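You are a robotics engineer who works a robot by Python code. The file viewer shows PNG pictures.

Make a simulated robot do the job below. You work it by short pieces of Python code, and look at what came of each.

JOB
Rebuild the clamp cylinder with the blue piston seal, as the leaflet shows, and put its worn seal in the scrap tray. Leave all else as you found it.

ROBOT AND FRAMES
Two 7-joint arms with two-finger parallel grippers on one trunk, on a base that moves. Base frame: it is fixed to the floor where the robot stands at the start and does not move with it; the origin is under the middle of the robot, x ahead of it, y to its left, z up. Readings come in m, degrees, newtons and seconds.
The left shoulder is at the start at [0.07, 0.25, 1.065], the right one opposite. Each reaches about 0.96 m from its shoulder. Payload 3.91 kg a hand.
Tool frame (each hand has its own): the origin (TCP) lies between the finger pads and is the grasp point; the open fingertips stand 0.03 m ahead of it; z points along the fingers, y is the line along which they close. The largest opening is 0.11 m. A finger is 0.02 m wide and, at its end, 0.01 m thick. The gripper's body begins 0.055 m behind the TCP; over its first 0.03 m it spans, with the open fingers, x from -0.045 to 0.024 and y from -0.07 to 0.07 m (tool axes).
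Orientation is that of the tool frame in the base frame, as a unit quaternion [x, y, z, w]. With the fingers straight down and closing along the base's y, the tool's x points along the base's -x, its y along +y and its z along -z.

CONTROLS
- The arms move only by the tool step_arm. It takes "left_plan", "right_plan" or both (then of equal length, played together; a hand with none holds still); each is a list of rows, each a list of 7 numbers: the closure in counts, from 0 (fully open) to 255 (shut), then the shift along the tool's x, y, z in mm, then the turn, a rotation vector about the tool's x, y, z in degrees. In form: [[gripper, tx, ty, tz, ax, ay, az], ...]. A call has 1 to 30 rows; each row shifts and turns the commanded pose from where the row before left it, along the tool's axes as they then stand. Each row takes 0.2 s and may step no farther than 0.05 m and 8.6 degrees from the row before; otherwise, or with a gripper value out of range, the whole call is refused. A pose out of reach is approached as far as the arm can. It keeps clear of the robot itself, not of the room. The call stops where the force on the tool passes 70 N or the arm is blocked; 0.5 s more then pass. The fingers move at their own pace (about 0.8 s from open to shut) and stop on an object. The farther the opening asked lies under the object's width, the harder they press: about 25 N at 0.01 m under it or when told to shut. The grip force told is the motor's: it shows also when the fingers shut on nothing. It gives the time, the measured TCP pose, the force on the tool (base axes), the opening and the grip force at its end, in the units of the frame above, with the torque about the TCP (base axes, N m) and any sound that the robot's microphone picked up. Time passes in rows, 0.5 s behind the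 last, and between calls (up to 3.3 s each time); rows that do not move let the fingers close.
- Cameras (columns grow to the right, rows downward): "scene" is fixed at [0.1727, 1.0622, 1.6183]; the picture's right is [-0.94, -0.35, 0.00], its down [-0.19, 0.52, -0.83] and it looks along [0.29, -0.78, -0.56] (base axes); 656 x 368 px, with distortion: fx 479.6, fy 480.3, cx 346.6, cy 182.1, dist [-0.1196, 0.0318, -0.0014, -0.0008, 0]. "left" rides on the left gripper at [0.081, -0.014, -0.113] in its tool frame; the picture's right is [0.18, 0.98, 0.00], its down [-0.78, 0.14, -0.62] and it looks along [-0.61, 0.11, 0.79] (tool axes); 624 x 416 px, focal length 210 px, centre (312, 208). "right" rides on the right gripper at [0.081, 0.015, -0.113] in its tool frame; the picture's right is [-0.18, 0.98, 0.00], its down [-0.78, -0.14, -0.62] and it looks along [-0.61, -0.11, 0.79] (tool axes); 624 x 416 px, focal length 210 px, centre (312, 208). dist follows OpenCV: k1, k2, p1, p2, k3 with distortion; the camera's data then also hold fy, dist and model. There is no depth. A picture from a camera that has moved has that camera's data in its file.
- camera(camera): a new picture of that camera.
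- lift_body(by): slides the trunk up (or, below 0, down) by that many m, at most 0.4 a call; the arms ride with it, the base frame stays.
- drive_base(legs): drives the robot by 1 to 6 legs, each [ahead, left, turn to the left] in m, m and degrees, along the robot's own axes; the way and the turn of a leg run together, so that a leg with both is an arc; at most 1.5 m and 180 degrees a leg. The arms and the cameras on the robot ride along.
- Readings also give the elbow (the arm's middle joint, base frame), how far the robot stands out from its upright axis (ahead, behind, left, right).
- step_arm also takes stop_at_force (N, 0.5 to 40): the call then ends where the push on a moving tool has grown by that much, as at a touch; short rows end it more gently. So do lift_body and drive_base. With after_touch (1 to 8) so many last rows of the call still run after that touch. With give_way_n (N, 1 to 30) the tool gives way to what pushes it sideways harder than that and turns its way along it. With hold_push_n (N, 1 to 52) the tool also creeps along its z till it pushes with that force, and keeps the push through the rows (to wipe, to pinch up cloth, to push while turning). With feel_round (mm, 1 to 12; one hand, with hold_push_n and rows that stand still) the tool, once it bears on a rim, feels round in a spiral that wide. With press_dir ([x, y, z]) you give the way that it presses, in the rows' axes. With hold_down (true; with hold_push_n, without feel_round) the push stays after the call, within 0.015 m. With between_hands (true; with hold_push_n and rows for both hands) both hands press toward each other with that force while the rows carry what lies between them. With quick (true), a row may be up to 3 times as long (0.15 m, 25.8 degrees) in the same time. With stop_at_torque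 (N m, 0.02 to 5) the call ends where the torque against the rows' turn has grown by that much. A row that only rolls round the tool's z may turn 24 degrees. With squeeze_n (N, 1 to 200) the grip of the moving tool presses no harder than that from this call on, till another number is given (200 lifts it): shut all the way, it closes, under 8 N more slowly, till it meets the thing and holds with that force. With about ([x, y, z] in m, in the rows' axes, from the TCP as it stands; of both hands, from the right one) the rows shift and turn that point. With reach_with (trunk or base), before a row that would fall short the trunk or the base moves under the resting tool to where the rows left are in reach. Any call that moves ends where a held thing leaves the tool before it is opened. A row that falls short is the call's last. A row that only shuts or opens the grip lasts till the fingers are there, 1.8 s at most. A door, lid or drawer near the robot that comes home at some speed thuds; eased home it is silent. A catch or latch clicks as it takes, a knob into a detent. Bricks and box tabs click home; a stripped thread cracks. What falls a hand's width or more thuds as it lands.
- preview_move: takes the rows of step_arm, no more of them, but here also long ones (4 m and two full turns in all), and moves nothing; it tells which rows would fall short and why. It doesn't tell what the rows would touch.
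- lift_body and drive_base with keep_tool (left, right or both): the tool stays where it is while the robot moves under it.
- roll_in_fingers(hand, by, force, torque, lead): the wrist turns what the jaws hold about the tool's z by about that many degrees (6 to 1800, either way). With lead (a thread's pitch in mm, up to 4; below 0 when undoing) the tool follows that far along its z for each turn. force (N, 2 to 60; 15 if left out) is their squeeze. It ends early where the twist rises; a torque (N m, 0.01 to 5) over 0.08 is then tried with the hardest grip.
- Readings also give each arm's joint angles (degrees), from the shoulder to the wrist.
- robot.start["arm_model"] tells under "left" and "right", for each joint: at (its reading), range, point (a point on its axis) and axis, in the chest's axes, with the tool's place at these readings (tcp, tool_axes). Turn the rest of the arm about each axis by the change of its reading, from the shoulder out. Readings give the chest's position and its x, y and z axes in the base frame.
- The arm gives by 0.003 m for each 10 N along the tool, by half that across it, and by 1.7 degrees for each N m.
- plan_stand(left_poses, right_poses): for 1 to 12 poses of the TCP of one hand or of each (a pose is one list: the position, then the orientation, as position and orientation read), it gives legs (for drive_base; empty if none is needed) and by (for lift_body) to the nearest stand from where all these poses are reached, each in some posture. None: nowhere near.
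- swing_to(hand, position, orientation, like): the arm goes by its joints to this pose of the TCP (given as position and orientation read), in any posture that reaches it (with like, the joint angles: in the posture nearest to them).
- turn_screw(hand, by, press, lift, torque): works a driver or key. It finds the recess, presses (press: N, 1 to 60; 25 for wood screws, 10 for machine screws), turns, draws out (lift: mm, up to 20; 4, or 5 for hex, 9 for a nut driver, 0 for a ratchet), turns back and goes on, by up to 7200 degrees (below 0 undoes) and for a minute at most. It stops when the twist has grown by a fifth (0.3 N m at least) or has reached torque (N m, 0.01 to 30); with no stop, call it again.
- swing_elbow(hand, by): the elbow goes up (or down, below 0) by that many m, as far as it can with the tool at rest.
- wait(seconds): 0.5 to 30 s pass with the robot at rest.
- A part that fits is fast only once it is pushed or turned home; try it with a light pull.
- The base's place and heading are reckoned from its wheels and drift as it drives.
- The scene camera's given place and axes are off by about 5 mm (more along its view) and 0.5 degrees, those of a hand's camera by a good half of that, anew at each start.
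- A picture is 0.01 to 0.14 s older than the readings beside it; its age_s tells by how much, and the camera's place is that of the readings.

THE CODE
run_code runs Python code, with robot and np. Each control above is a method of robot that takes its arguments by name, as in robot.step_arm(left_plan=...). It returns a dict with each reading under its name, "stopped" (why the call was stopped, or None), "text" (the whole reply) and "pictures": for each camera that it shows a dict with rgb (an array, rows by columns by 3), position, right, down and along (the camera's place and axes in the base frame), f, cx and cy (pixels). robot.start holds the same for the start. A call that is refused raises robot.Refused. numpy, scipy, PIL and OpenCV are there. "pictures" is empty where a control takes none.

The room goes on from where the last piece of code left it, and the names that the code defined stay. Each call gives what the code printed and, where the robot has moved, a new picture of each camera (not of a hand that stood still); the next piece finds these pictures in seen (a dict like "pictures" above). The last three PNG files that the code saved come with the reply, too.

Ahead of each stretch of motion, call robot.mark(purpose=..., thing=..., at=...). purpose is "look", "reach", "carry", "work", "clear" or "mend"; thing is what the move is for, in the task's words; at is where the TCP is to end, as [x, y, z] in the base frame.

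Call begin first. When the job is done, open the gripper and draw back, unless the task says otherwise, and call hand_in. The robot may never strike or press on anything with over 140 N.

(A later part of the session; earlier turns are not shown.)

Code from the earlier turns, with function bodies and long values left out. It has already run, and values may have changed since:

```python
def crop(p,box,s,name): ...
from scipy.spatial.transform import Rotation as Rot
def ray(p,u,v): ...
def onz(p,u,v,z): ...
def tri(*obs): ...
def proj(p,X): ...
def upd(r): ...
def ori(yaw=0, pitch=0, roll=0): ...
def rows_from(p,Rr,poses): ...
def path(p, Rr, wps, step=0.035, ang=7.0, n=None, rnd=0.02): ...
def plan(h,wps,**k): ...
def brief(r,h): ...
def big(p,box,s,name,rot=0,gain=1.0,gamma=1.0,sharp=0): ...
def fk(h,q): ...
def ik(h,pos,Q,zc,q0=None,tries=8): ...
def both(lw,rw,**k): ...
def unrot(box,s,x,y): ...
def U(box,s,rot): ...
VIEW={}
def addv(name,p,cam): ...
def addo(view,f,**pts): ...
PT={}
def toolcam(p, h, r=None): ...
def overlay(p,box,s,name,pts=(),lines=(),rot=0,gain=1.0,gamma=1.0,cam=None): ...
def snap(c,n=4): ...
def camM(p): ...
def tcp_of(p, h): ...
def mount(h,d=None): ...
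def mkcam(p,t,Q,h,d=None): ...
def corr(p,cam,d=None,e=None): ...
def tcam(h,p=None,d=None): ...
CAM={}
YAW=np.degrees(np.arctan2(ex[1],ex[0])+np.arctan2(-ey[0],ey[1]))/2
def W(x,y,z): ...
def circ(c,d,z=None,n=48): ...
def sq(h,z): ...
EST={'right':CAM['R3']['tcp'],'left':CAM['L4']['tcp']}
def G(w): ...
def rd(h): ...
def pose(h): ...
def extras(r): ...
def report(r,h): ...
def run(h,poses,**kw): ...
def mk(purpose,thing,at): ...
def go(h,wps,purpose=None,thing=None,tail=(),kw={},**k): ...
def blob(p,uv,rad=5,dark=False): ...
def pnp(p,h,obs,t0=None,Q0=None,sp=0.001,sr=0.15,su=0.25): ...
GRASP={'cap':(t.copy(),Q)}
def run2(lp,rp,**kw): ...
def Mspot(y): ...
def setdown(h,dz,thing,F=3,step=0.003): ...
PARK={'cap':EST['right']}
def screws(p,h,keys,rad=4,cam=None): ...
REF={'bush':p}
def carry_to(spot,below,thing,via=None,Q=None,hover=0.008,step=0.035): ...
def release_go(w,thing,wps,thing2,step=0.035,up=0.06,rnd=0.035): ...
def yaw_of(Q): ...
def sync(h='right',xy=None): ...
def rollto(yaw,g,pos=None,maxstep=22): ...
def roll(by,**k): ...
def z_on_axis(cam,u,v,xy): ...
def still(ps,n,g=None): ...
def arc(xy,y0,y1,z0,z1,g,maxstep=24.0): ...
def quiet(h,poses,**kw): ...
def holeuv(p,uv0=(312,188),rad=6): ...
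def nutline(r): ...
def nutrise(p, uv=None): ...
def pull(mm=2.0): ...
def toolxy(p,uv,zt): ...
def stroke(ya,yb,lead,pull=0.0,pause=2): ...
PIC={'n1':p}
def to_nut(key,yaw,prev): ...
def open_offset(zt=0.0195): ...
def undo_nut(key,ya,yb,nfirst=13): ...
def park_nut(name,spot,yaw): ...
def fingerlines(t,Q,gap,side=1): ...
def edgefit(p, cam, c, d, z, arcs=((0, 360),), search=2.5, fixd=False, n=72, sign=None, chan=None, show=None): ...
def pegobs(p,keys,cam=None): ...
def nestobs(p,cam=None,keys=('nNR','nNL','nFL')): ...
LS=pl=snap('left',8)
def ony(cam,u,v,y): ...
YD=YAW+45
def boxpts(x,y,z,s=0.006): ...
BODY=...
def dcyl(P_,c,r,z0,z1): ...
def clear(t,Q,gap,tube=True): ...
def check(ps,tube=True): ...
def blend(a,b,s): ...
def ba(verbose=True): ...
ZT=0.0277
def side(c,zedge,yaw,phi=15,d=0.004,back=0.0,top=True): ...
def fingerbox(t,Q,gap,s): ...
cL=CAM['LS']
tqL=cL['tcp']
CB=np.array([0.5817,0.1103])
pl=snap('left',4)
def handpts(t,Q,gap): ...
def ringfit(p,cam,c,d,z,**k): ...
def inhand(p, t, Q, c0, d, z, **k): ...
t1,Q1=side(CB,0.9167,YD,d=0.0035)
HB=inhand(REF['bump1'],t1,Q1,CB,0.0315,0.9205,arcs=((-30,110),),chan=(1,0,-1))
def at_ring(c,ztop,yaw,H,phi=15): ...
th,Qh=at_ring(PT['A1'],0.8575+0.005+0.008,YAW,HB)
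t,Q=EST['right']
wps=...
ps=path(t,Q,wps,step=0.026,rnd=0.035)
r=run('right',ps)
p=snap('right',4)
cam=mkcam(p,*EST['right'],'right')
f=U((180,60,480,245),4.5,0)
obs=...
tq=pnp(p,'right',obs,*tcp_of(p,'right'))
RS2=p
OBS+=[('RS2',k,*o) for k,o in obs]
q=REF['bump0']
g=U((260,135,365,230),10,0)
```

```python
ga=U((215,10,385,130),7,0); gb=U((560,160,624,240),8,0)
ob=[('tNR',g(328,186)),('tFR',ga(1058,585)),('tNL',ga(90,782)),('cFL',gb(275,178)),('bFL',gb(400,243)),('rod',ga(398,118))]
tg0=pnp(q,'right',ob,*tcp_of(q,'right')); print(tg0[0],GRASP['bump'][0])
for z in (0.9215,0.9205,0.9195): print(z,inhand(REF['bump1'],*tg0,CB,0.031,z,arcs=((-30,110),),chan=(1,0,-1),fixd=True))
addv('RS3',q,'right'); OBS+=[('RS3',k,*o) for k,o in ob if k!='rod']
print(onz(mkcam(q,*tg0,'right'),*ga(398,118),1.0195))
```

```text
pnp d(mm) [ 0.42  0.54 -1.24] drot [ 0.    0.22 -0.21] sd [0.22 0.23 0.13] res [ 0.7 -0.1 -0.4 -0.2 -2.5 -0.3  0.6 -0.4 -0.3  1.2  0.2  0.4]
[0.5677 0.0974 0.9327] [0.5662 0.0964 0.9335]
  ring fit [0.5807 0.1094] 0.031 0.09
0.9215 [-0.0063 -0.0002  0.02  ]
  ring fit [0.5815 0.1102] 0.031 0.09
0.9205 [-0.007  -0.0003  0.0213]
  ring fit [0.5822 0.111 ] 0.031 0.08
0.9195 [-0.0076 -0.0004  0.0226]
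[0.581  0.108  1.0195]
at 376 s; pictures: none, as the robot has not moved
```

```python
HB=np.array([-0.007,-0.0003,0.0213])
def lower(tq,H,c,ztop,thing,over=0.003,F=3,step=0.003,purpose='carry'):
    # tq: true pose now; bring the held ring's top centre to (c,ztop), by touch
    now=tq[0]+tq[1].apply(H); d=np.r_[np.array(c[:2])-now[:2],0]; print('ring now',now,'shift',d*1000)
    t=tq[0]; Q=EST['right'][1]; EST['right']=(t,Q); dz=now[2]-ztop
    mk(purpose,thing,t+d-[0,0,dz])
    r=go('right',[(255,t+d-[0,0,min(0.003,dz/3)],Q),(255,t+d-[0,0,dz+over],Q)],step=step,rnd=0,kw=dict(stop_at_force=F))
    if r['stopped']: EST['right']=(np.r_[(t+d)[:2],rd('right')[0][2]],Q)
    print('expected z',(t-[0,0,dz])[2],'got',rd('right')[0][2]); return r
r=lower(tq,HB,PT['A1'],0.8585,'orange bumper')
p=snap('right',4); PIC['bump']=p; big(p,(260,135,365,230),10,'b.png',0)
```

```text
ring now [ 0.5195 -0.0983  0.8703] shift [0.7414 0.4963 0.    ]
right t=377.5 read [ 0.5011 -0.0968  0.8688] d_est(mm) [-0.3  0.2  1.1] drot [-0.08 -0.04 -0.02] F [0.2, 0.9, 0.0] T [0.01, -0.01, 0.01] gap 0.0303 grip 25.0 stopped stopped in row 6 (right hand): the force on the tool changed by as much as was asked; the commanded pose now lies on the row's line, as far along as the tool got
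  >> ["stopped in row 6 (right hand): the force on the tool changed by as much as was asked; the commanded pose now lies on the row's line, as far along as the tool got"]
expected z 0.8707493093374642 got 0.8688
at 378 s; pictures: scene, right, b.png
```

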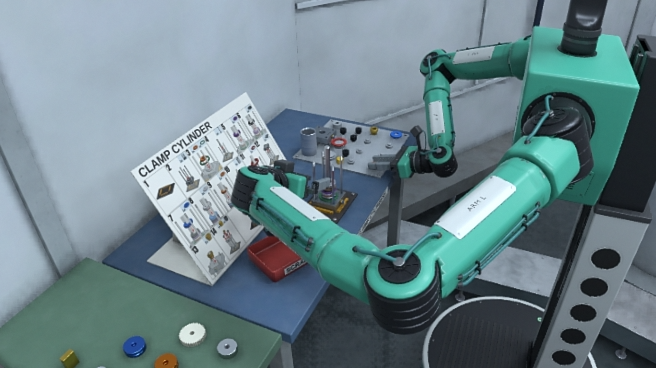

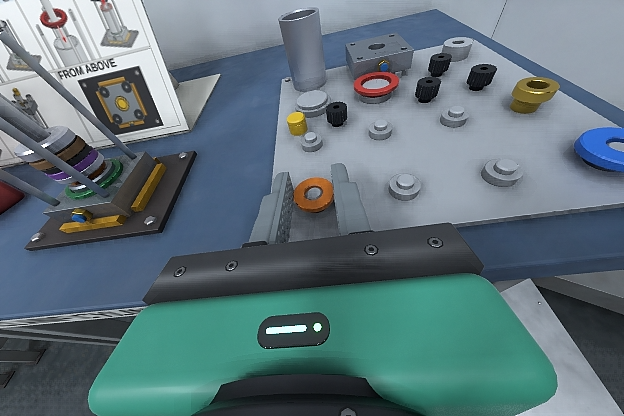

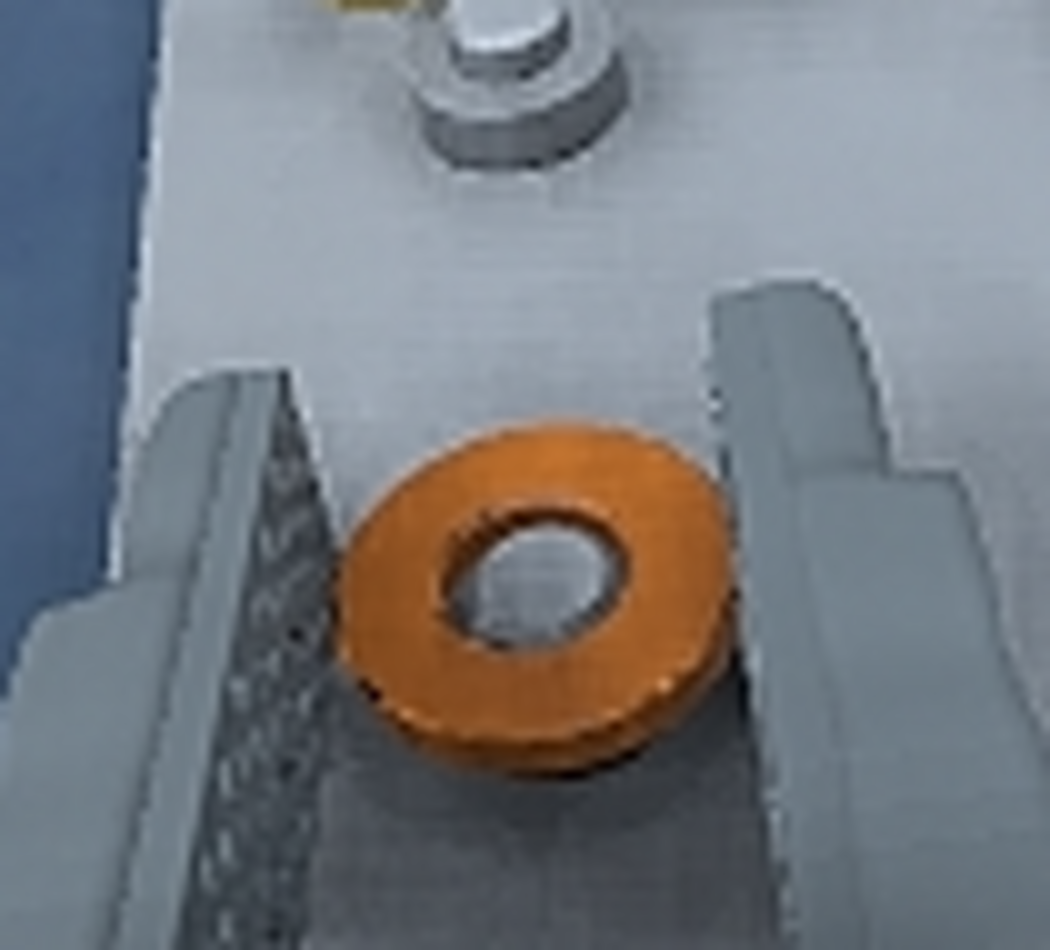

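```python
from scipy.ndimage import map_coordinates
def track(view,p,h,keys=None,cam=None,R_=5,S_=4.0,minc=0.8):
    ref=VIEW[view][0]; cr=CAM.get(view) or corr(ref,h); cam=cam or mkcam(p,*EST[h],h); out=[]
    A=ref['rgb'].astype(float).mean(2); B=p['rgb'].astype(float).mean(2); dy,dx=np.mgrid[-R_:R_+1,-R_:R_+1]
    for v,k,u0,v0 in OBS:
        if v!=view or k not in PT or (keys and k not in keys): continue
        pr=np.array([u0,v0])+proj(cam,PT[k])[0]-proj(cr,PT[k])[0]
        if not(8<pr[0]<615 and 8<pr[1]<408): continue
        T=map_coordinates(A,[v0+dy,u0+dx],order=3,mode='nearest'); T=T-T.mean(); T/=np.linalg.norm(T)+1e-9
        def nc(c):
            X=map_coordinates(B,[c[1]+dy,c[0]+dx],order=1,mode='nearest'); X=X-X.mean(); return (X*T).sum()/(np.linalg.norm(X)+1e-9)
        best=pr
        for S,st in ((S_,1.0),(1.0,0.25),(0.25,0.0625)):
            cs=[best+[a,b] for a in np.arange(-S,S+.01,st) for b in np.arange(-S,S+.01,st)]; sc=[nc(c) for c in cs]; best=cs[int(np.argmax(sc))]
        if max(sc)>minc: out.append((k,best))
    print('tracked',[k for k,_ in out]); return out
def locate(view,p,h='right',keys=None,**k):
    t0,Q0=tcp_of(p,h); t0=(t0+EST[h][0])/2; Q0=Rot.concatenate([Q0,EST[h][1]]).mean()
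    obs=track(view,p,h,keys,mkcam(p,t0,Q0,h),**k); tq=pnp(p,h,obs,t0,Q0); print('  true-est mm',((tq[0]-EST[h][0])*1000).round(1),'rot',(tq[1]*EST[h][1].inv()).as_rotvec(degrees=True).round(2)); return tq
CAM['RS2']=mkcam(RS2,*tq,'right'); CAM['RS3']=mkcam(q,*tg0,'right')
PARK['bump']=EST['right']
t,Q=EST['right']; g=G(0.044)
mk('clear','orange bumper',t+[-0.01,0,0.03]); run('right',[(g,t,Q)])
CD=np.array([0.5820,0.1098]); tp,Qp=side(CD,0.9098,YD,back=0.035)
wps=[(g,t+[-0.005,0.003,0.03],Q),(g,np.array([0.505,-0.01,0.925]),ori(22,75,180)),(g,tp-[0.012,0.011,-0.002],ori(YD-2,75,180)),(g,tp,Qp)]
ps=path(t,Q,wps,step=0.024,rnd=0.03); check(ps)
mk('reach','grey piston disc',tp); r=run('right',ps)
p=snap('right',4); tq=locate('RS1',p); cam=mkcam(p,*tq,'right')
print('disc',edgefit(p,cam,CD,0.039,0.9147,arcs=((-50,15),(70,130))))
overlay(p,(280,125,350,215),12,'c.png',(),[circ(CD,0.037,0.9157),circ(CD,0.039,0.908),circ(CD,0.039,0.9)],0,cam=cam)
```

```text
right t=378.4 read [ 0.5013 -0.0966  0.8711] d_est(mm) [-0.1  0.4  2.3] drot [-0.17  0.05 -0.1 ] F [0.1, 0.7, -0.3] T [0.03, 0.0, -0.01] gap 0.0446 grip 0.0 stopped None
{'f_rod': (26, 9), 'f_tie': (16, 7), 'f_table': (26, 0), 'b_table': (25, 0)}
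right t=381.1 read [0.5396 0.0729 0.9269] d_est(mm) [-1.3  0.1  1.3] drot [ 0.05  0.08 -0.05] F [-0.3, -0.4, -0.7] T [-0.02, 0.04, 0.03] gap 0.0446 grip 0.0 stopped None
tracked ['tNR', 'tFR', 'nFR', 'kNR', 'jNR', 'bFL', 'cFL']
pnp d(mm) [-0.25  0.67  0.85] drot [ 0.21  0.26 -0.03] sd [0.2  0.19 0.14] res [-0.2  0.1  0.1 -0.2  0.1  0.4  0.3 -0.1  0.  -0.2 -0.4  0.1  0.2  0. ]
  true-est mm [0.1 0.2 1.9] rot [ 0.23  0.31 -0.04]
disc (array([0.5806, 0.1091]), np.float64(0.03841224825382679), 0.09836056806128723)
at 381 s; pictures: scene, right, c.png
```

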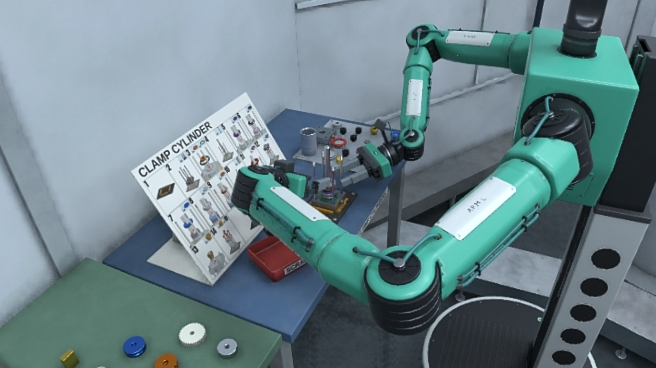

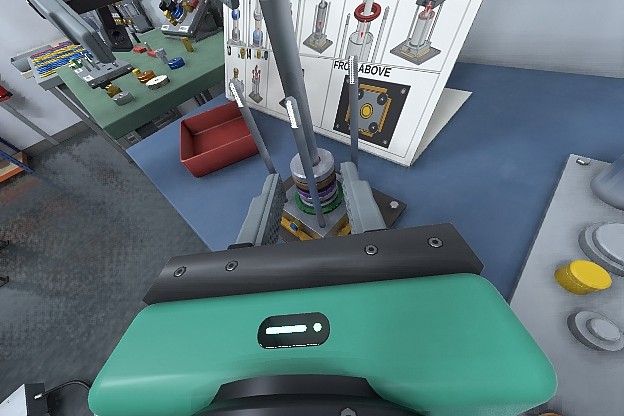

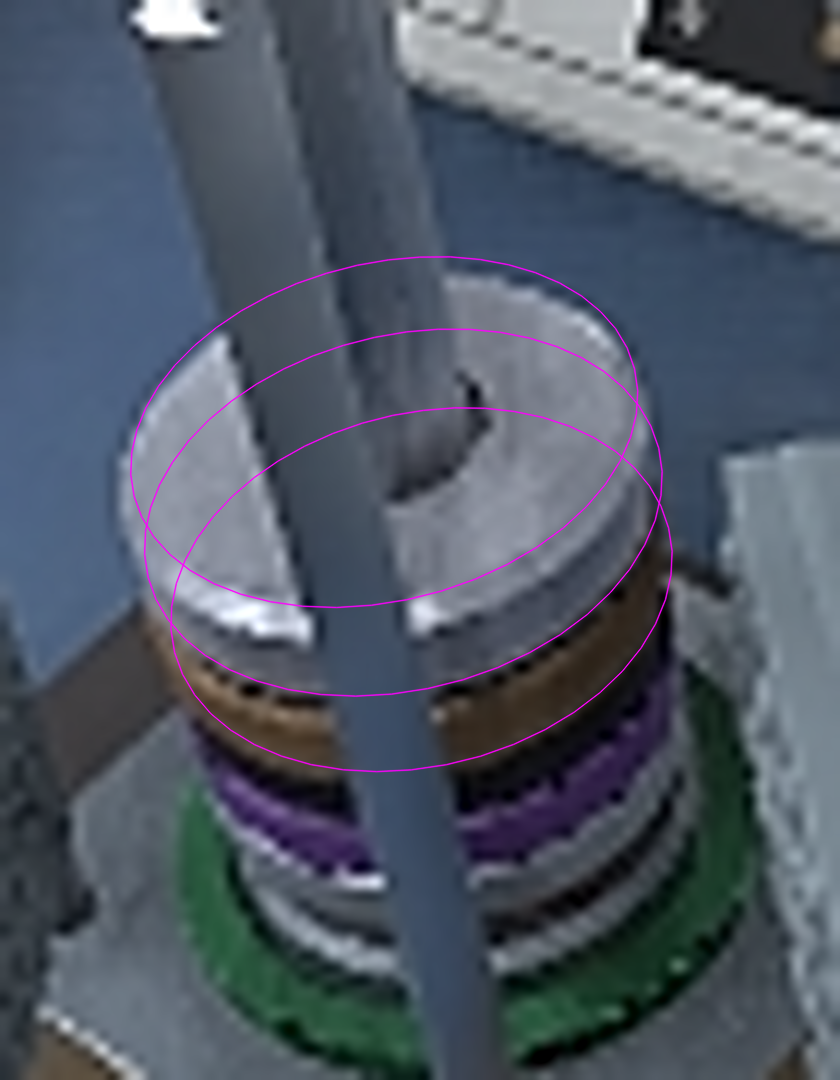

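```python
EST['right']=(tq[0],EST['right'][1])
CD=np.array([0.5814,0.1093]); tg,Qs=side(CD,0.9096,YD,d=0.004)
r=go('right',[(g,tg,Qs)],'reach','grey piston disc',step=0.008,kw=dict(stop_at_force=5))
p=snap('right',4); pl=snap('left',4); tq=locate('RS3',p); cam=mkcam(p,*tq,'right')
print('edge z',(tq[0]+tq[1].apply([-0.01,0,ZT-0.004])),'corner',(tq[0]+tq[1].apply([-0.01,0,ZT]))[2])
overlay(pl,(265,55,345,120),13,'a.png',(),fingerbox(*tq,0.0446,-1),180,cam=cL)
overlay(p,(260,135,365,230),10,'b.png',(),[circ(CD,0.037,0.9155)],0,cam=cam)
```

```text
right t=382.9 read [0.5648 0.0961 0.9253] d_est(mm) [-1.5  0.4 -0.1] drot [ 0.09  0.17 -0.17] F [0.4, 0.0, 0.1] T [0.04, 0.01, -0.01] gap 0.0446 grip 0.1 stopped None
tracked ['tNR', 'cFL', 'bFL']
pnp d(mm) [ 0.35  0.06 -0.2 ] drot [ 0.19  0.31 -0.16] sd [0.45 0.44 0.43] res [ 0.  -0.1  0.5 -0.5 -0.6  1.1]
  true-est mm [ 0.1 -0.3 -0. ] rot [ 0.21  0.38 -0.24]
edge z [0.5815 0.109  0.9095] corner 0.9084826026202126
at 383 s; pictures: scene, right, a.png, b.png
```

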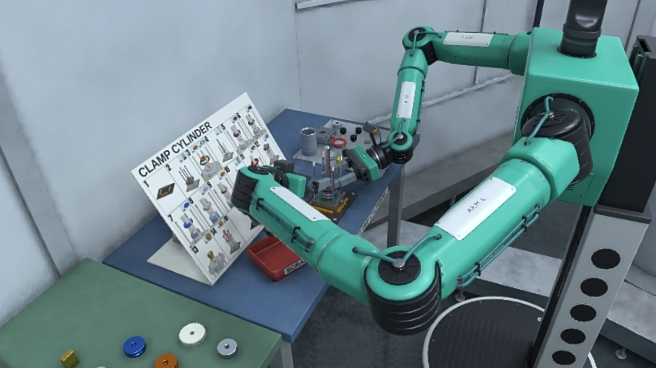

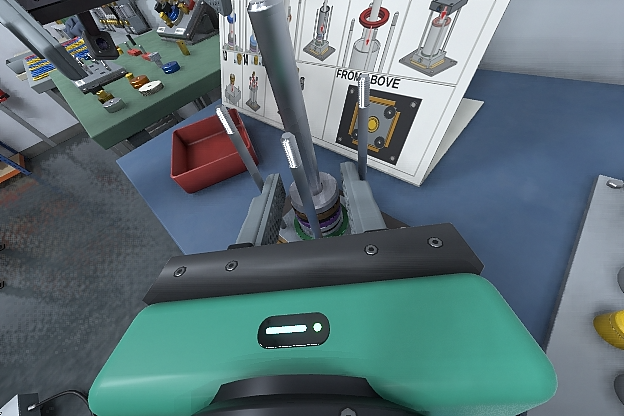

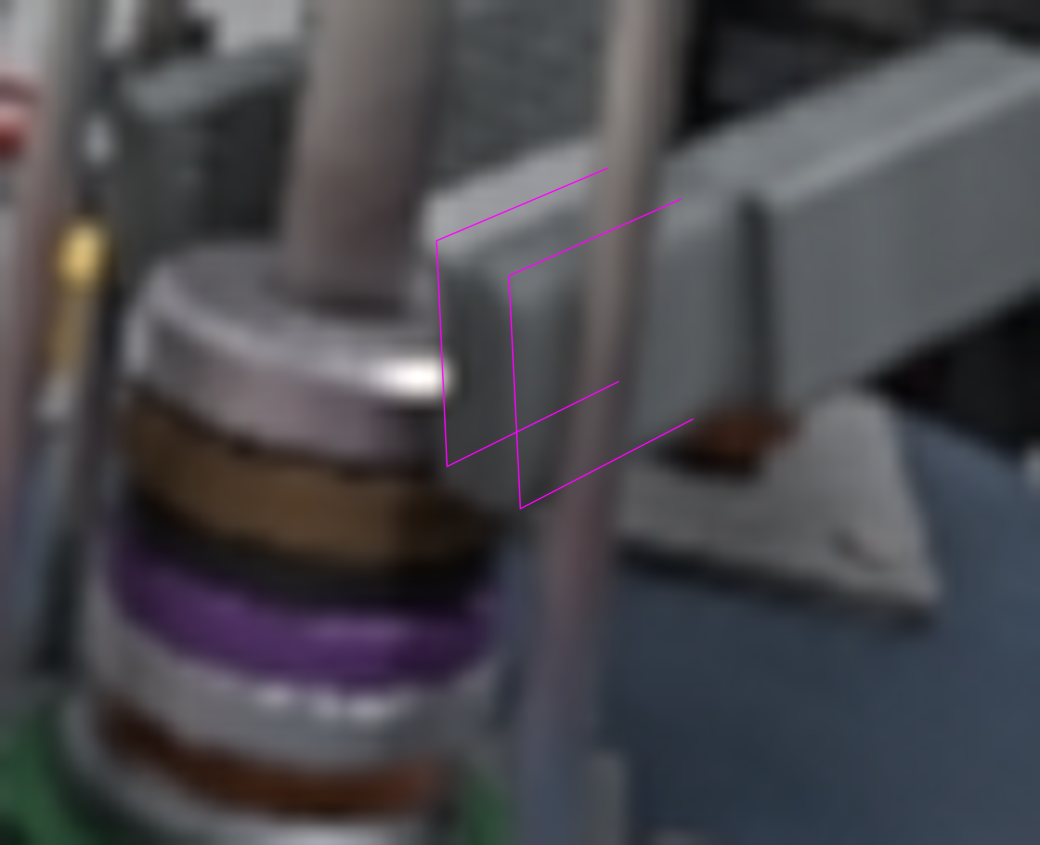

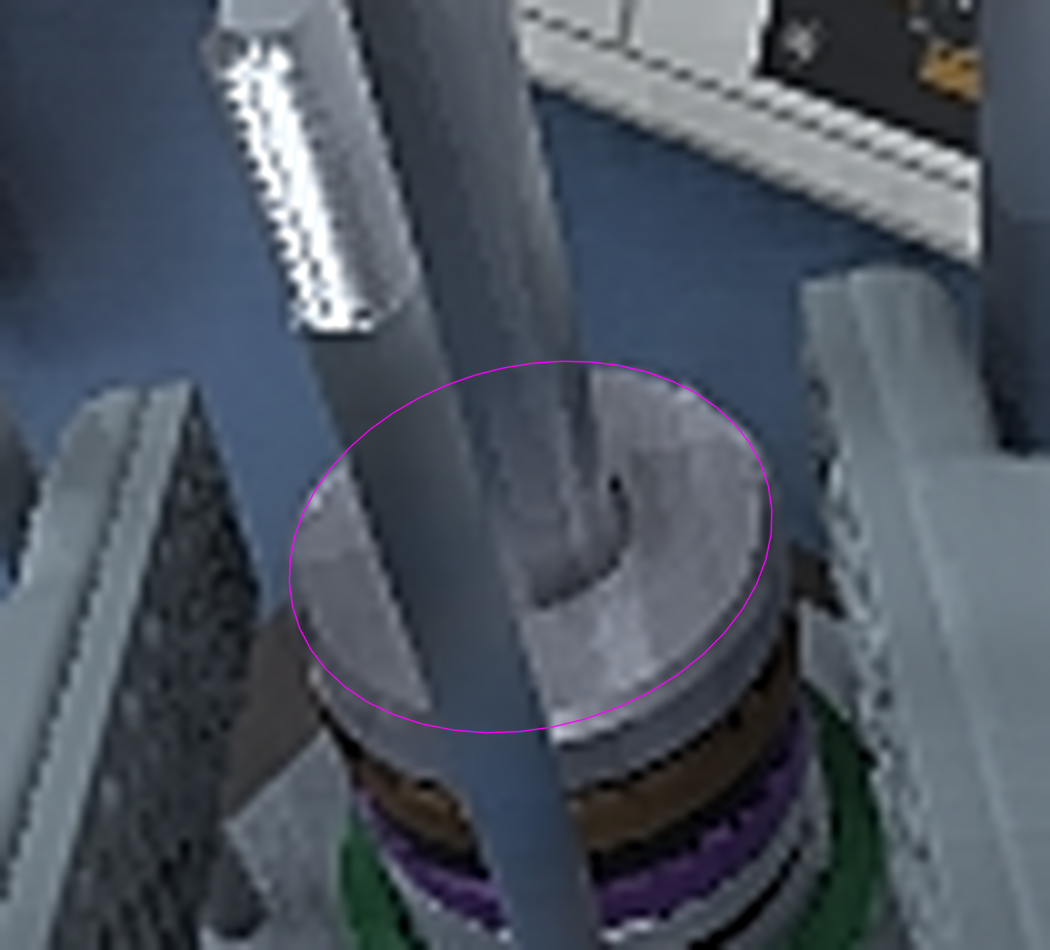

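```python
r=run('right',[(255,tg,Qs)]); GRASP['disc']=EST['right']; REF['disc0']=snap('right',4); tqd=tq
r=go('right',[(255,tg+[0.0003,-0.0002,0.123],Qs)],'carry','grey piston disc',step=0.005,kw=dict(stop_at_force=4.5))
p=snap('right',4); pl=snap('left',4); REF['disc1']=p
big(p,(260,135,365,230),10,'b.png',0); big(pl,(250,20,370,200),6,'a.png',180)
for z in (0.9155,0.9145): print(z,inhand(p,*tqd,CD,0.038,z,arcs=((-20,100),)))
```

```text
right t=383.5 read [0.5651 0.0963 0.9253] d_est(mm) [-1.2  0.6 -0.1] drot [ 0.01  0.14 -0.24] F [-0.1, -0.5, 0.1] T [0.0, -0.01, 0.01] gap 0.0366 grip 25.1 stopped None
right t=389.0 read [0.5659 0.0951 1.0487] d_est(mm) [-0.7 -0.4  0.3] drot [ 0.   -0.04 -0.14] F [0.2, -0.7, -2.8] T [-0.05, 0.03, 0.03] gap 0.0366 grip 24.9 stopped None
  ring fit [0.5806 0.1087] 0.037234429905277346 0.22
0.9155 [-0.0044 -0.0004  0.0214]
  ring fit [0.5812 0.1094] 0.037544148075618726 0.24
0.9145 [-0.0052 -0.0005  0.0225]
at 389 s; pictures: scene, right, b.png, a.png
```

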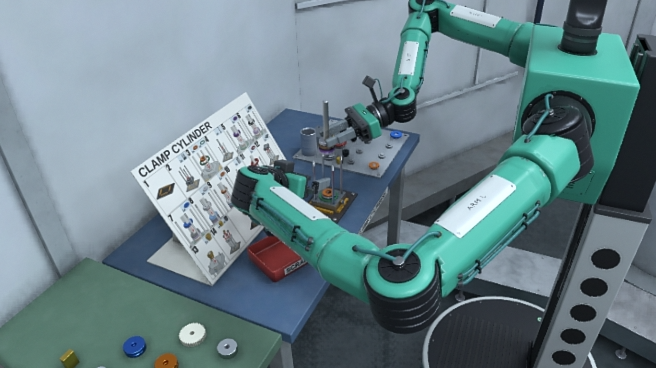

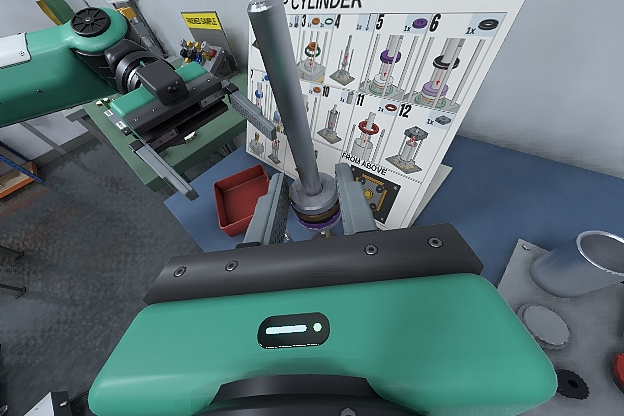

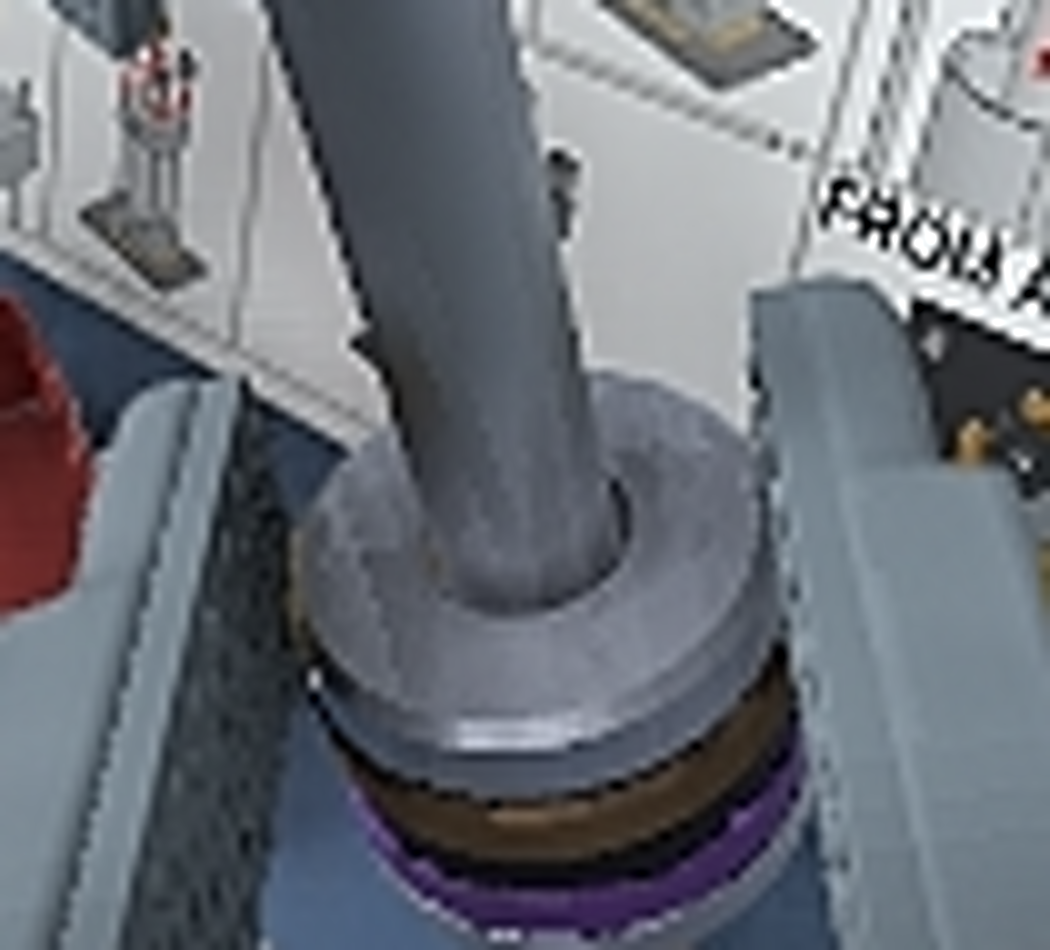

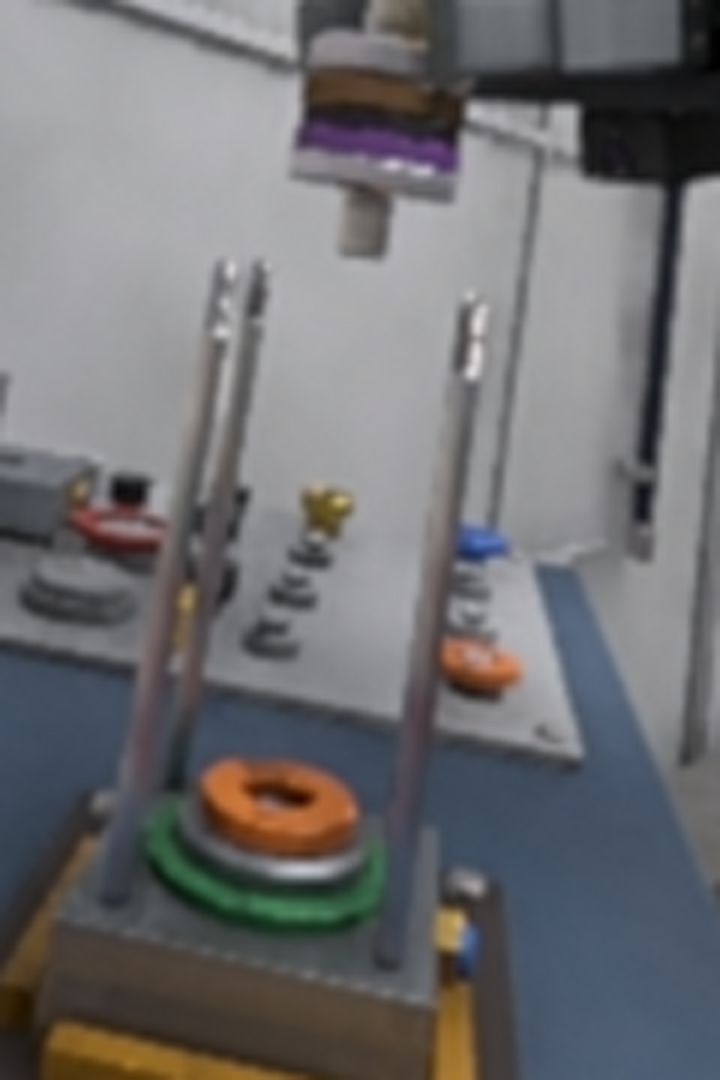

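```python
a=REF['disc0']['rgb'][0:235,235:365]; b=REF['disc1']['rgb'][0:235,235:365]
big(np.hstack([a,b,((a.astype(float)+b)/2).astype(np.uint8)]),(0,0,390,235),3.6,'a.png',0)
ln=[circ(CD,0.012,0.8665+0.123),circ(CD,0.012,0.8825+0.123),circ(CD,0.038,0.8825+0.123),circ(CD,0.015,0.8825),circ(CD,0.031,0.8825)]
overlay(pl,(280,35,350,200),8,'b.png',(),ln,180,cam=cL)
```

```text
at 389 s; pictures: a.png, b.png
```

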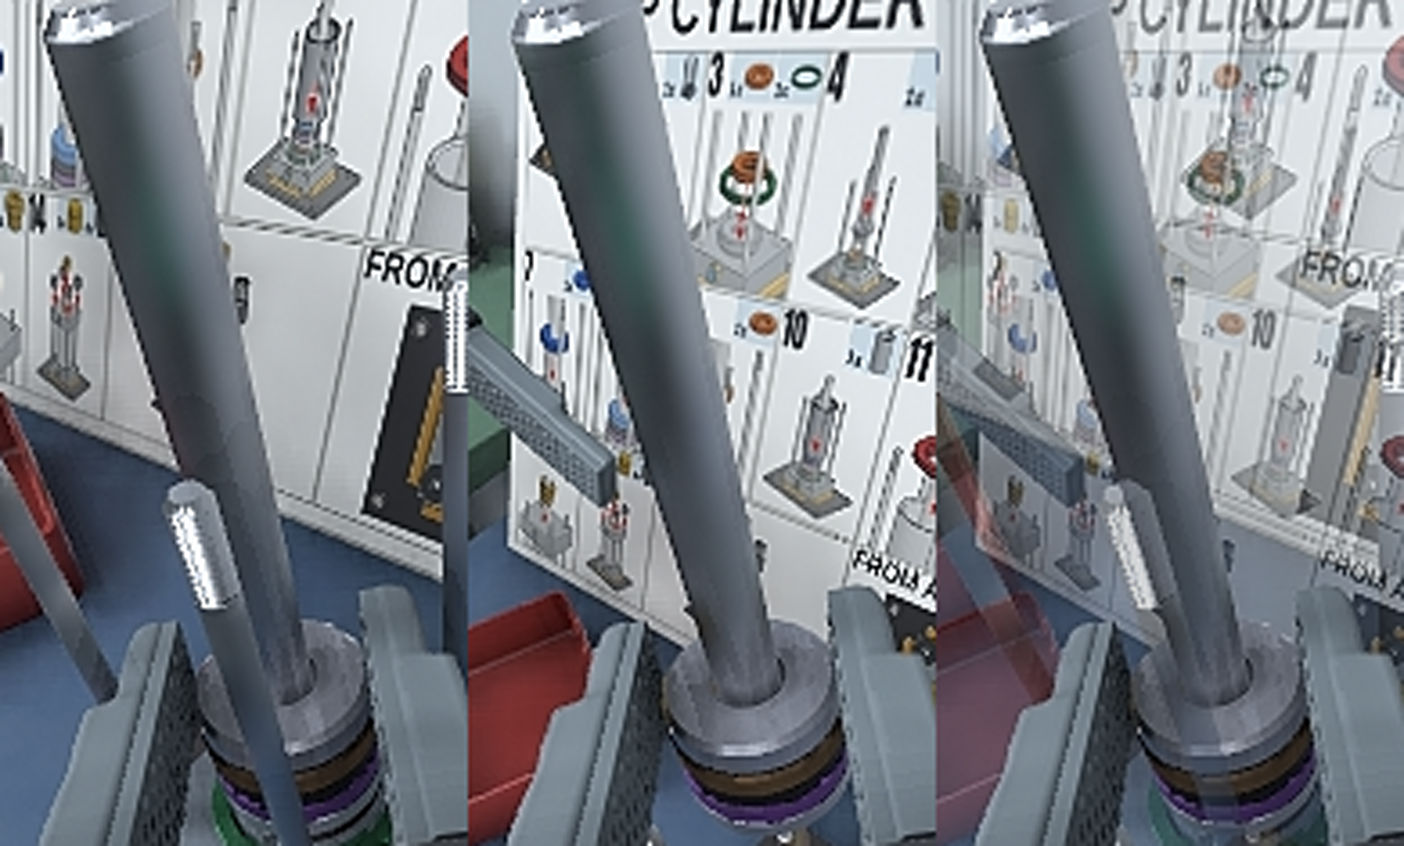

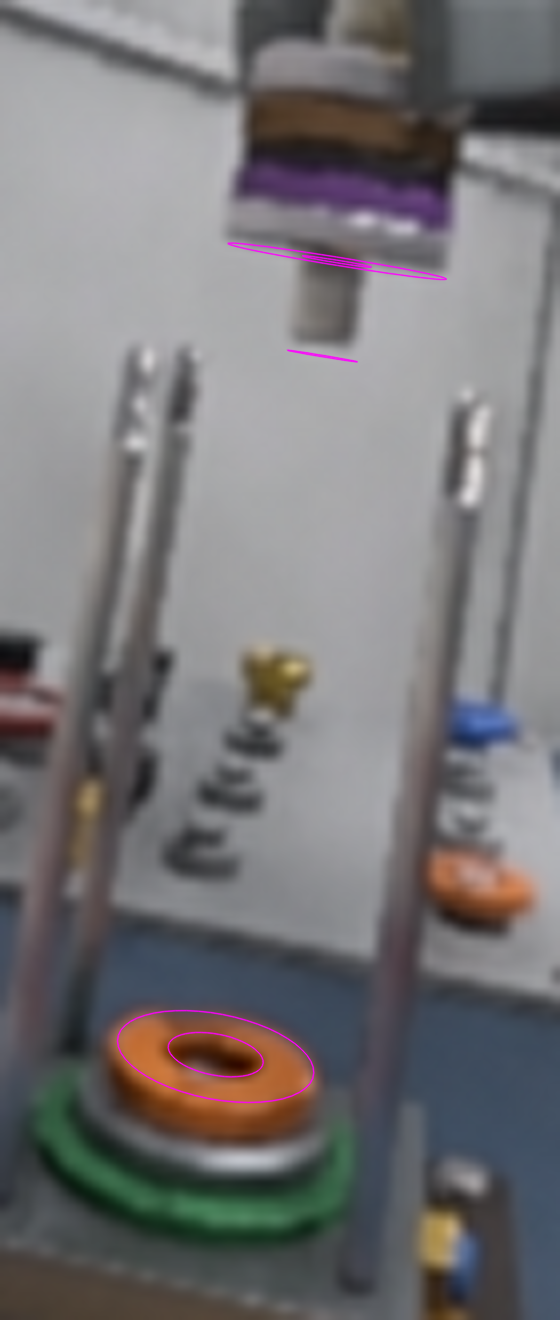

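```python
mk('mend','piston rod',tg)
t,Q=EST['right']
ps=path(t,Q,[(255,tg+[0,0,0.02],Qs)],step=0.005)[:]; ps=[(255,t+(tg+[0,0,0.02]-t)*(i+1)/19,Qs) for i in range(19)]+[(255,tg+[0,0,0.02-0.0225*(i+1)/9],Qs) for i in range(9)]
r=run('right',ps,stop_at_force=5)
if r['stopped']: EST['right']=(np.r_[tg[:2],rd('right')[0][2]],Qs)
print(EST['right'][0],tg)
p=snap('right',4); pl=snap('left',4)
a=REF['disc0']['rgb'][0:235,200:400]; b=p['rgb'][0:235,200:400]
big(np.hstack([a,b]),(0,0,400,235),3.5,'a.png',0)
big(np.hstack([LS['rgb'][20:110,280:360],pl['rgb'][20:110,280:360]]),(0,0,160,90),8,'b.png',180)
```

```text
right t=395.3 read [0.5668 0.0947 0.9251] d_est(mm) [ 0.5 -1.   2.2] drot [ 0.09 -0.01 -0.08] F [0.7, -0.1, -0.9] T [-0.01, -0.02, -0.01] gap 0.0366 grip 25.0 stopped None
[0.5663 0.0957 0.9229] [0.5663 0.0957 0.9254]
at 395 s; pictures: scene, right, a.png, b.png
```

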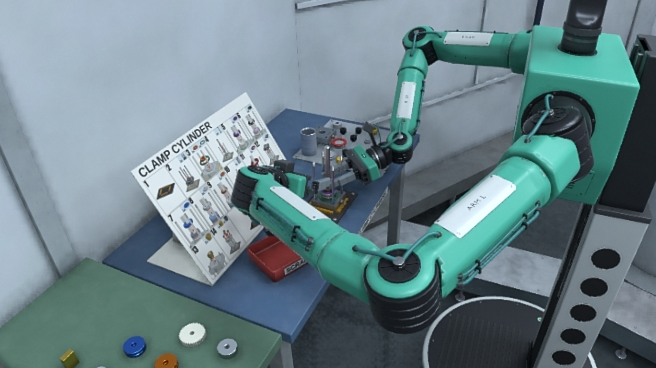

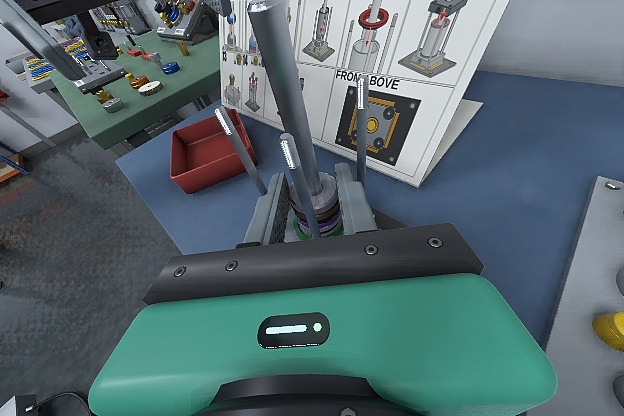

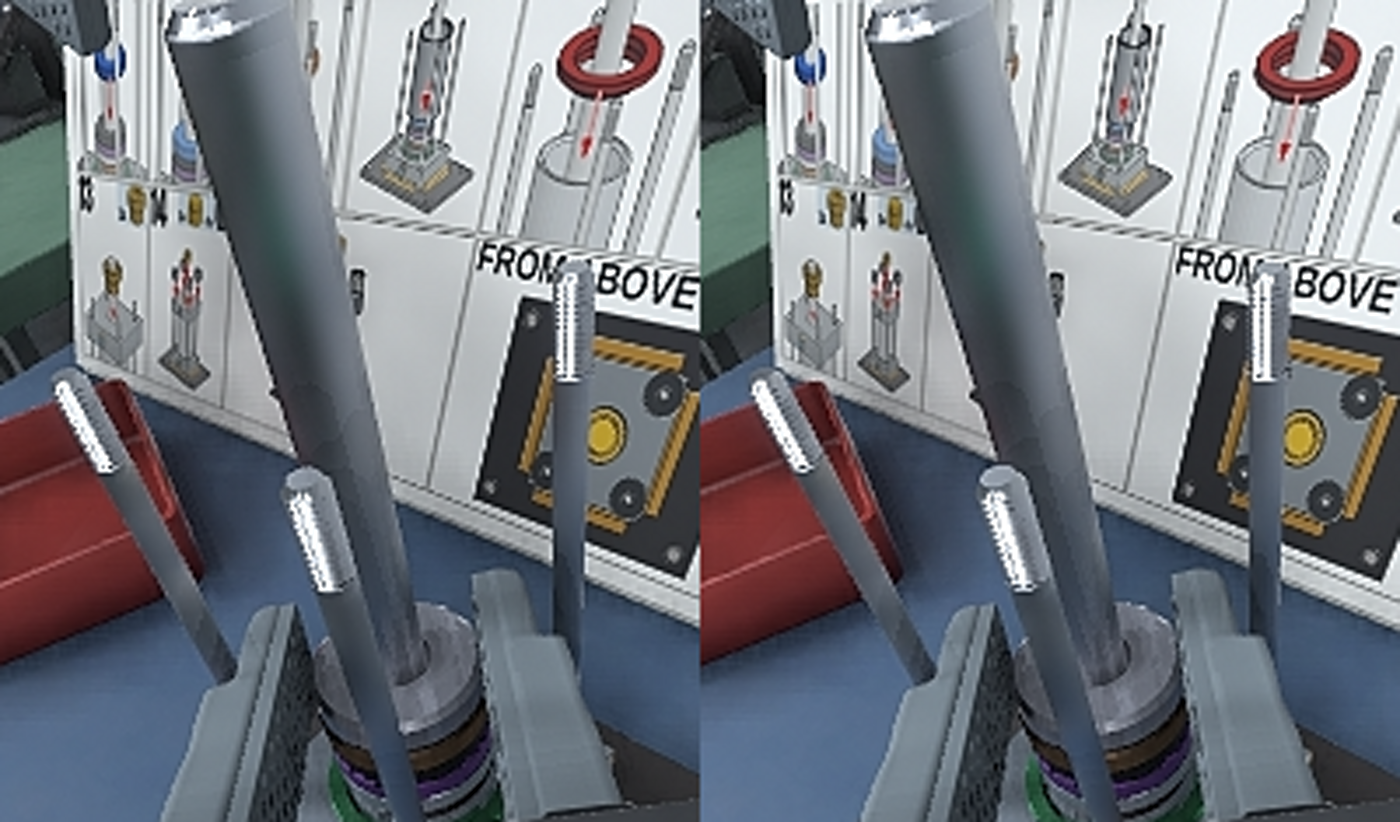

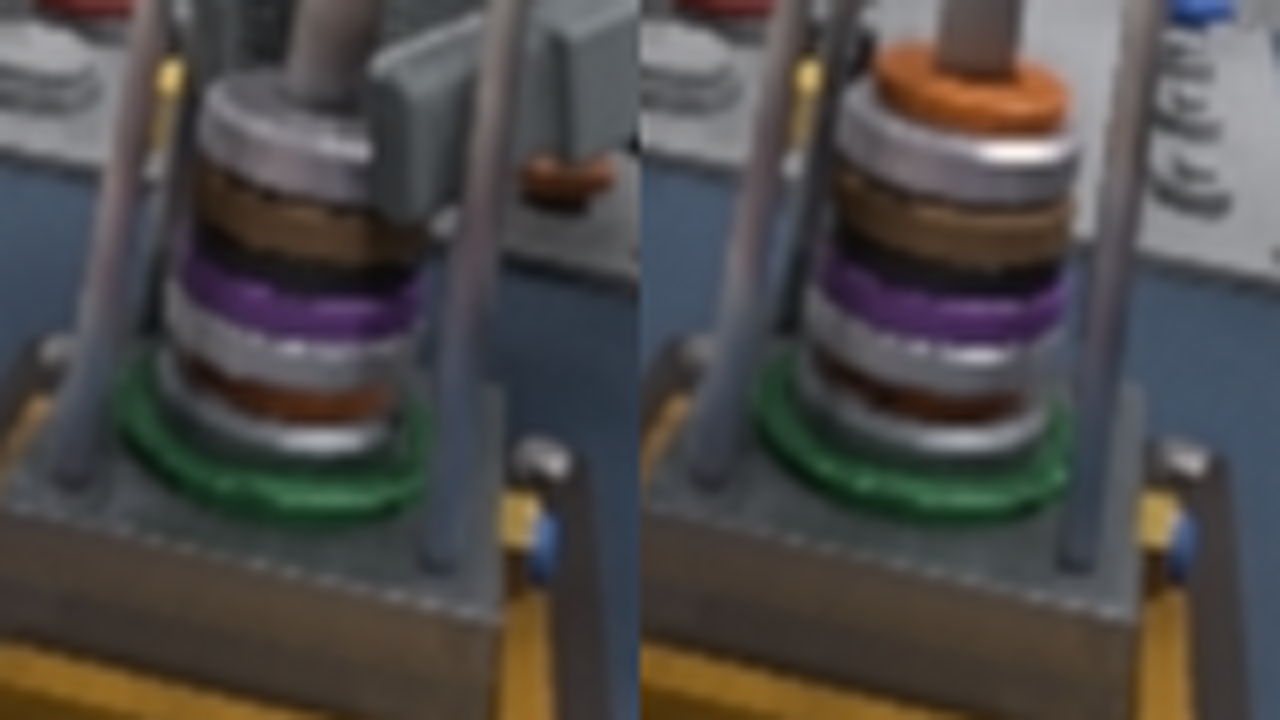

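```python
EST['left']=(tqL[0],EST['left'][1])
RT=np.array([0.5817,0.1088])
OL=ori(YAW-90,75); gp=np.r_[RT,1.004]; tl=gp-(ZT-0.006)*OL.apply([0,0,1])
wps=[(G(0.03),tl-0.055*OL.apply([0,0,1]),OL),(G(0.03),tl,OL)]
ps=path(*EST['left'],wps,step=0.022)
pv=robot.preview_move(left_plan=rows_from(*EST['left'],ps))['text']; print(pv)
if 'every row' in pv:
    mk('reach','piston rod',tl); r=run('left',ps)
    p=snap('right',3); pl=snap('left',3)
    big(p,(160,0,400,235),4.5,'a.png',0); big(pl,(230,0,400,240),5,'b.png',180)
    tcl=tcam('left',pl); print(proj(tcl,[[0.01,0,ZT-0.006],[0.03,0,ZT]]))
```

```text
every row is in reach
left t=397.1 read [0.5825 0.13   1.011 ] d_est(mm) [-0.3  0.3  1.4] drot [-0.39  0.04  0.18] F [0.3, 0.0, 0.5] T [0.01, -0.03, -0.01] gap 0.0301 grip 0.0 stopped None
[[315.9684 171.4853]
 [321.1962 142.3188]]
at 397 s; pictures: scene, left, a.png, b.png
```

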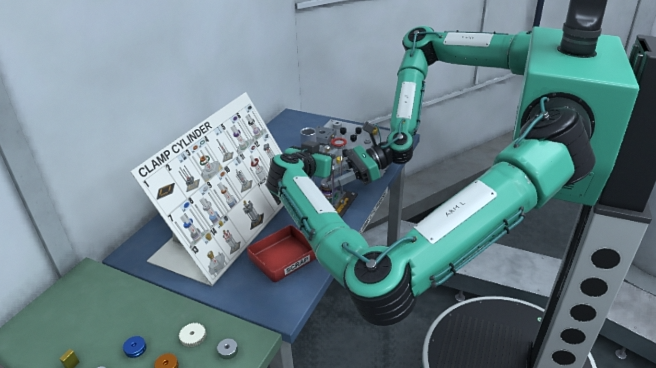

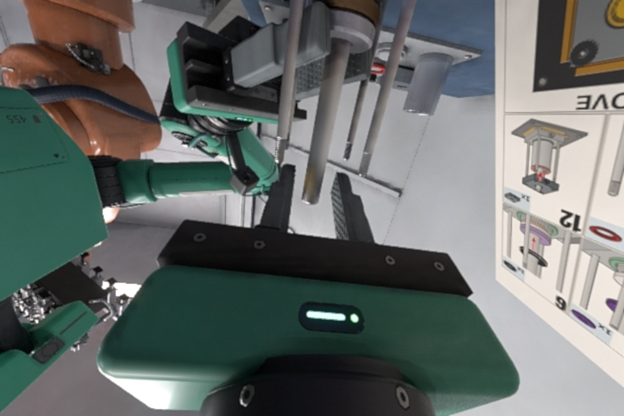

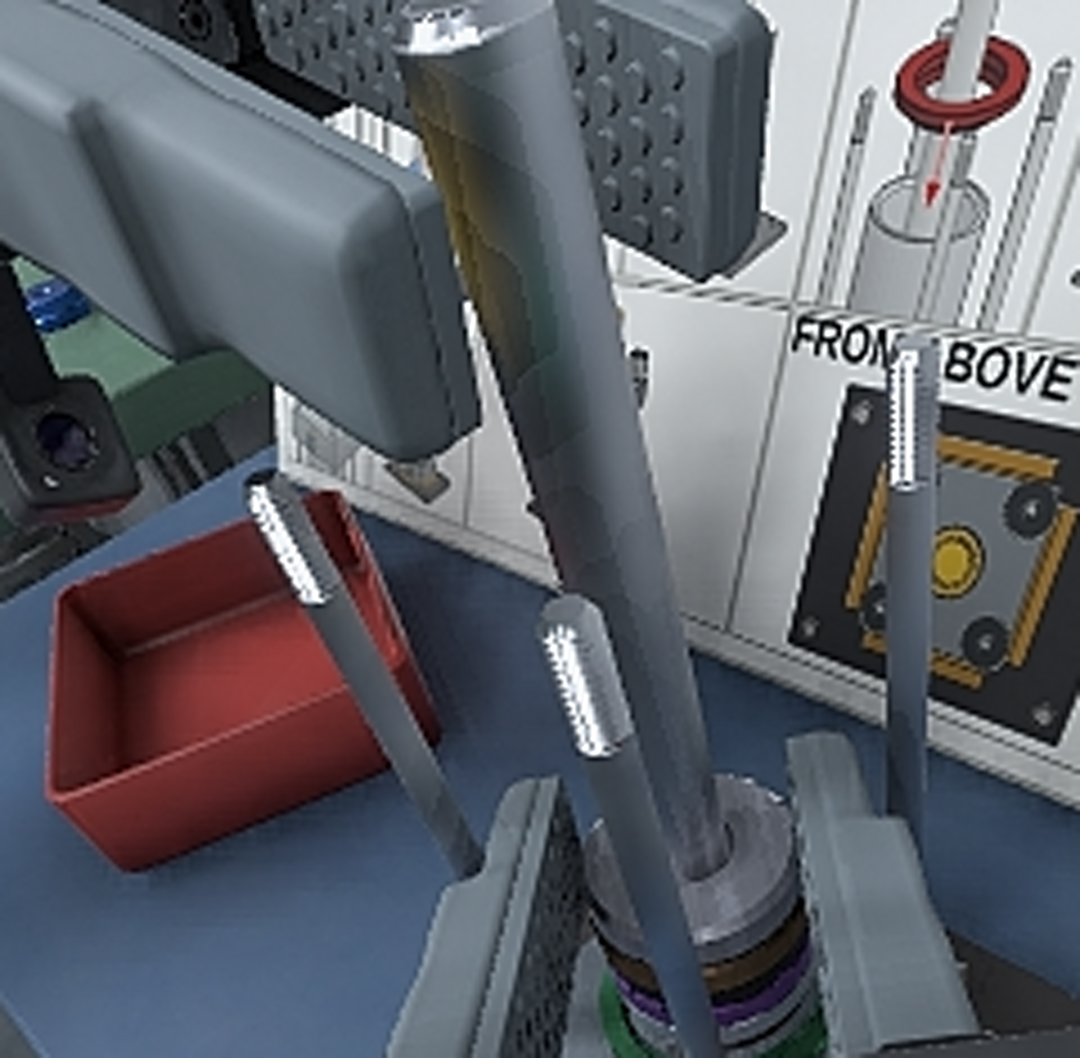

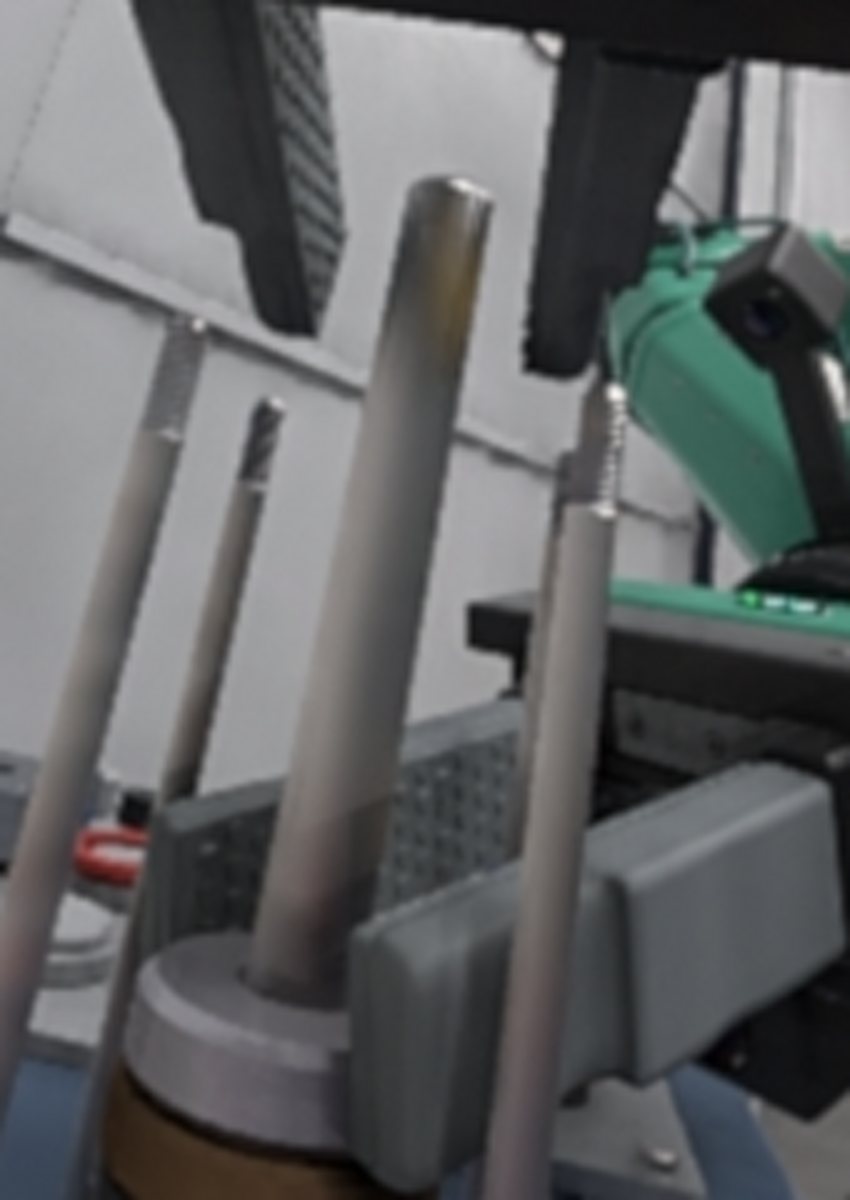

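```python
t,Q=EST['left']; mk('work','piston rod',t)
r=run('left',[(255,t,Q),(255,t-[0,0,0.0015],Q)])
r=go('right',[(255,tg+[0,0,0.024],Qs)],'work','grey piston disc',step=0.002,kw=dict(stop_at_force=28))
print(r['left_ft_force'],r['left_position'])
p=snap('right',3); pl=snap('left',3)
big(p,(230,100,400,240),6.5,'a.png',0); big(pl,(260,0,400,140),7,'b.png',180)
```

```text
left t=397.9 read [0.5826 0.1302 1.0111] d_est(mm) [-0.2  0.5  3. ] drot [-0.41  0.03  0.3 ] F [-0.9, 1.9, 3.6] T [0.05, 0.07, 0.0] gap 0.0133 grip 24.9 stopped None
right t=401.1 read [0.5644 0.094  0.95  ] d_est(mm) [-1.9 -1.7  0.6] drot [ 0.   -0.04 -0.14] F [2.0, -1.3, 0.0] T [-0.03, 0.0, -0.07] gap 0.0362 grip 24.5 stopped None
  >> ['heard: pop']
[-0.5, 2.5, 4.5] [0.5827, 0.1302, 1.0111]
at 401 s; pictures: scene, right, left, a.png, b.png
```

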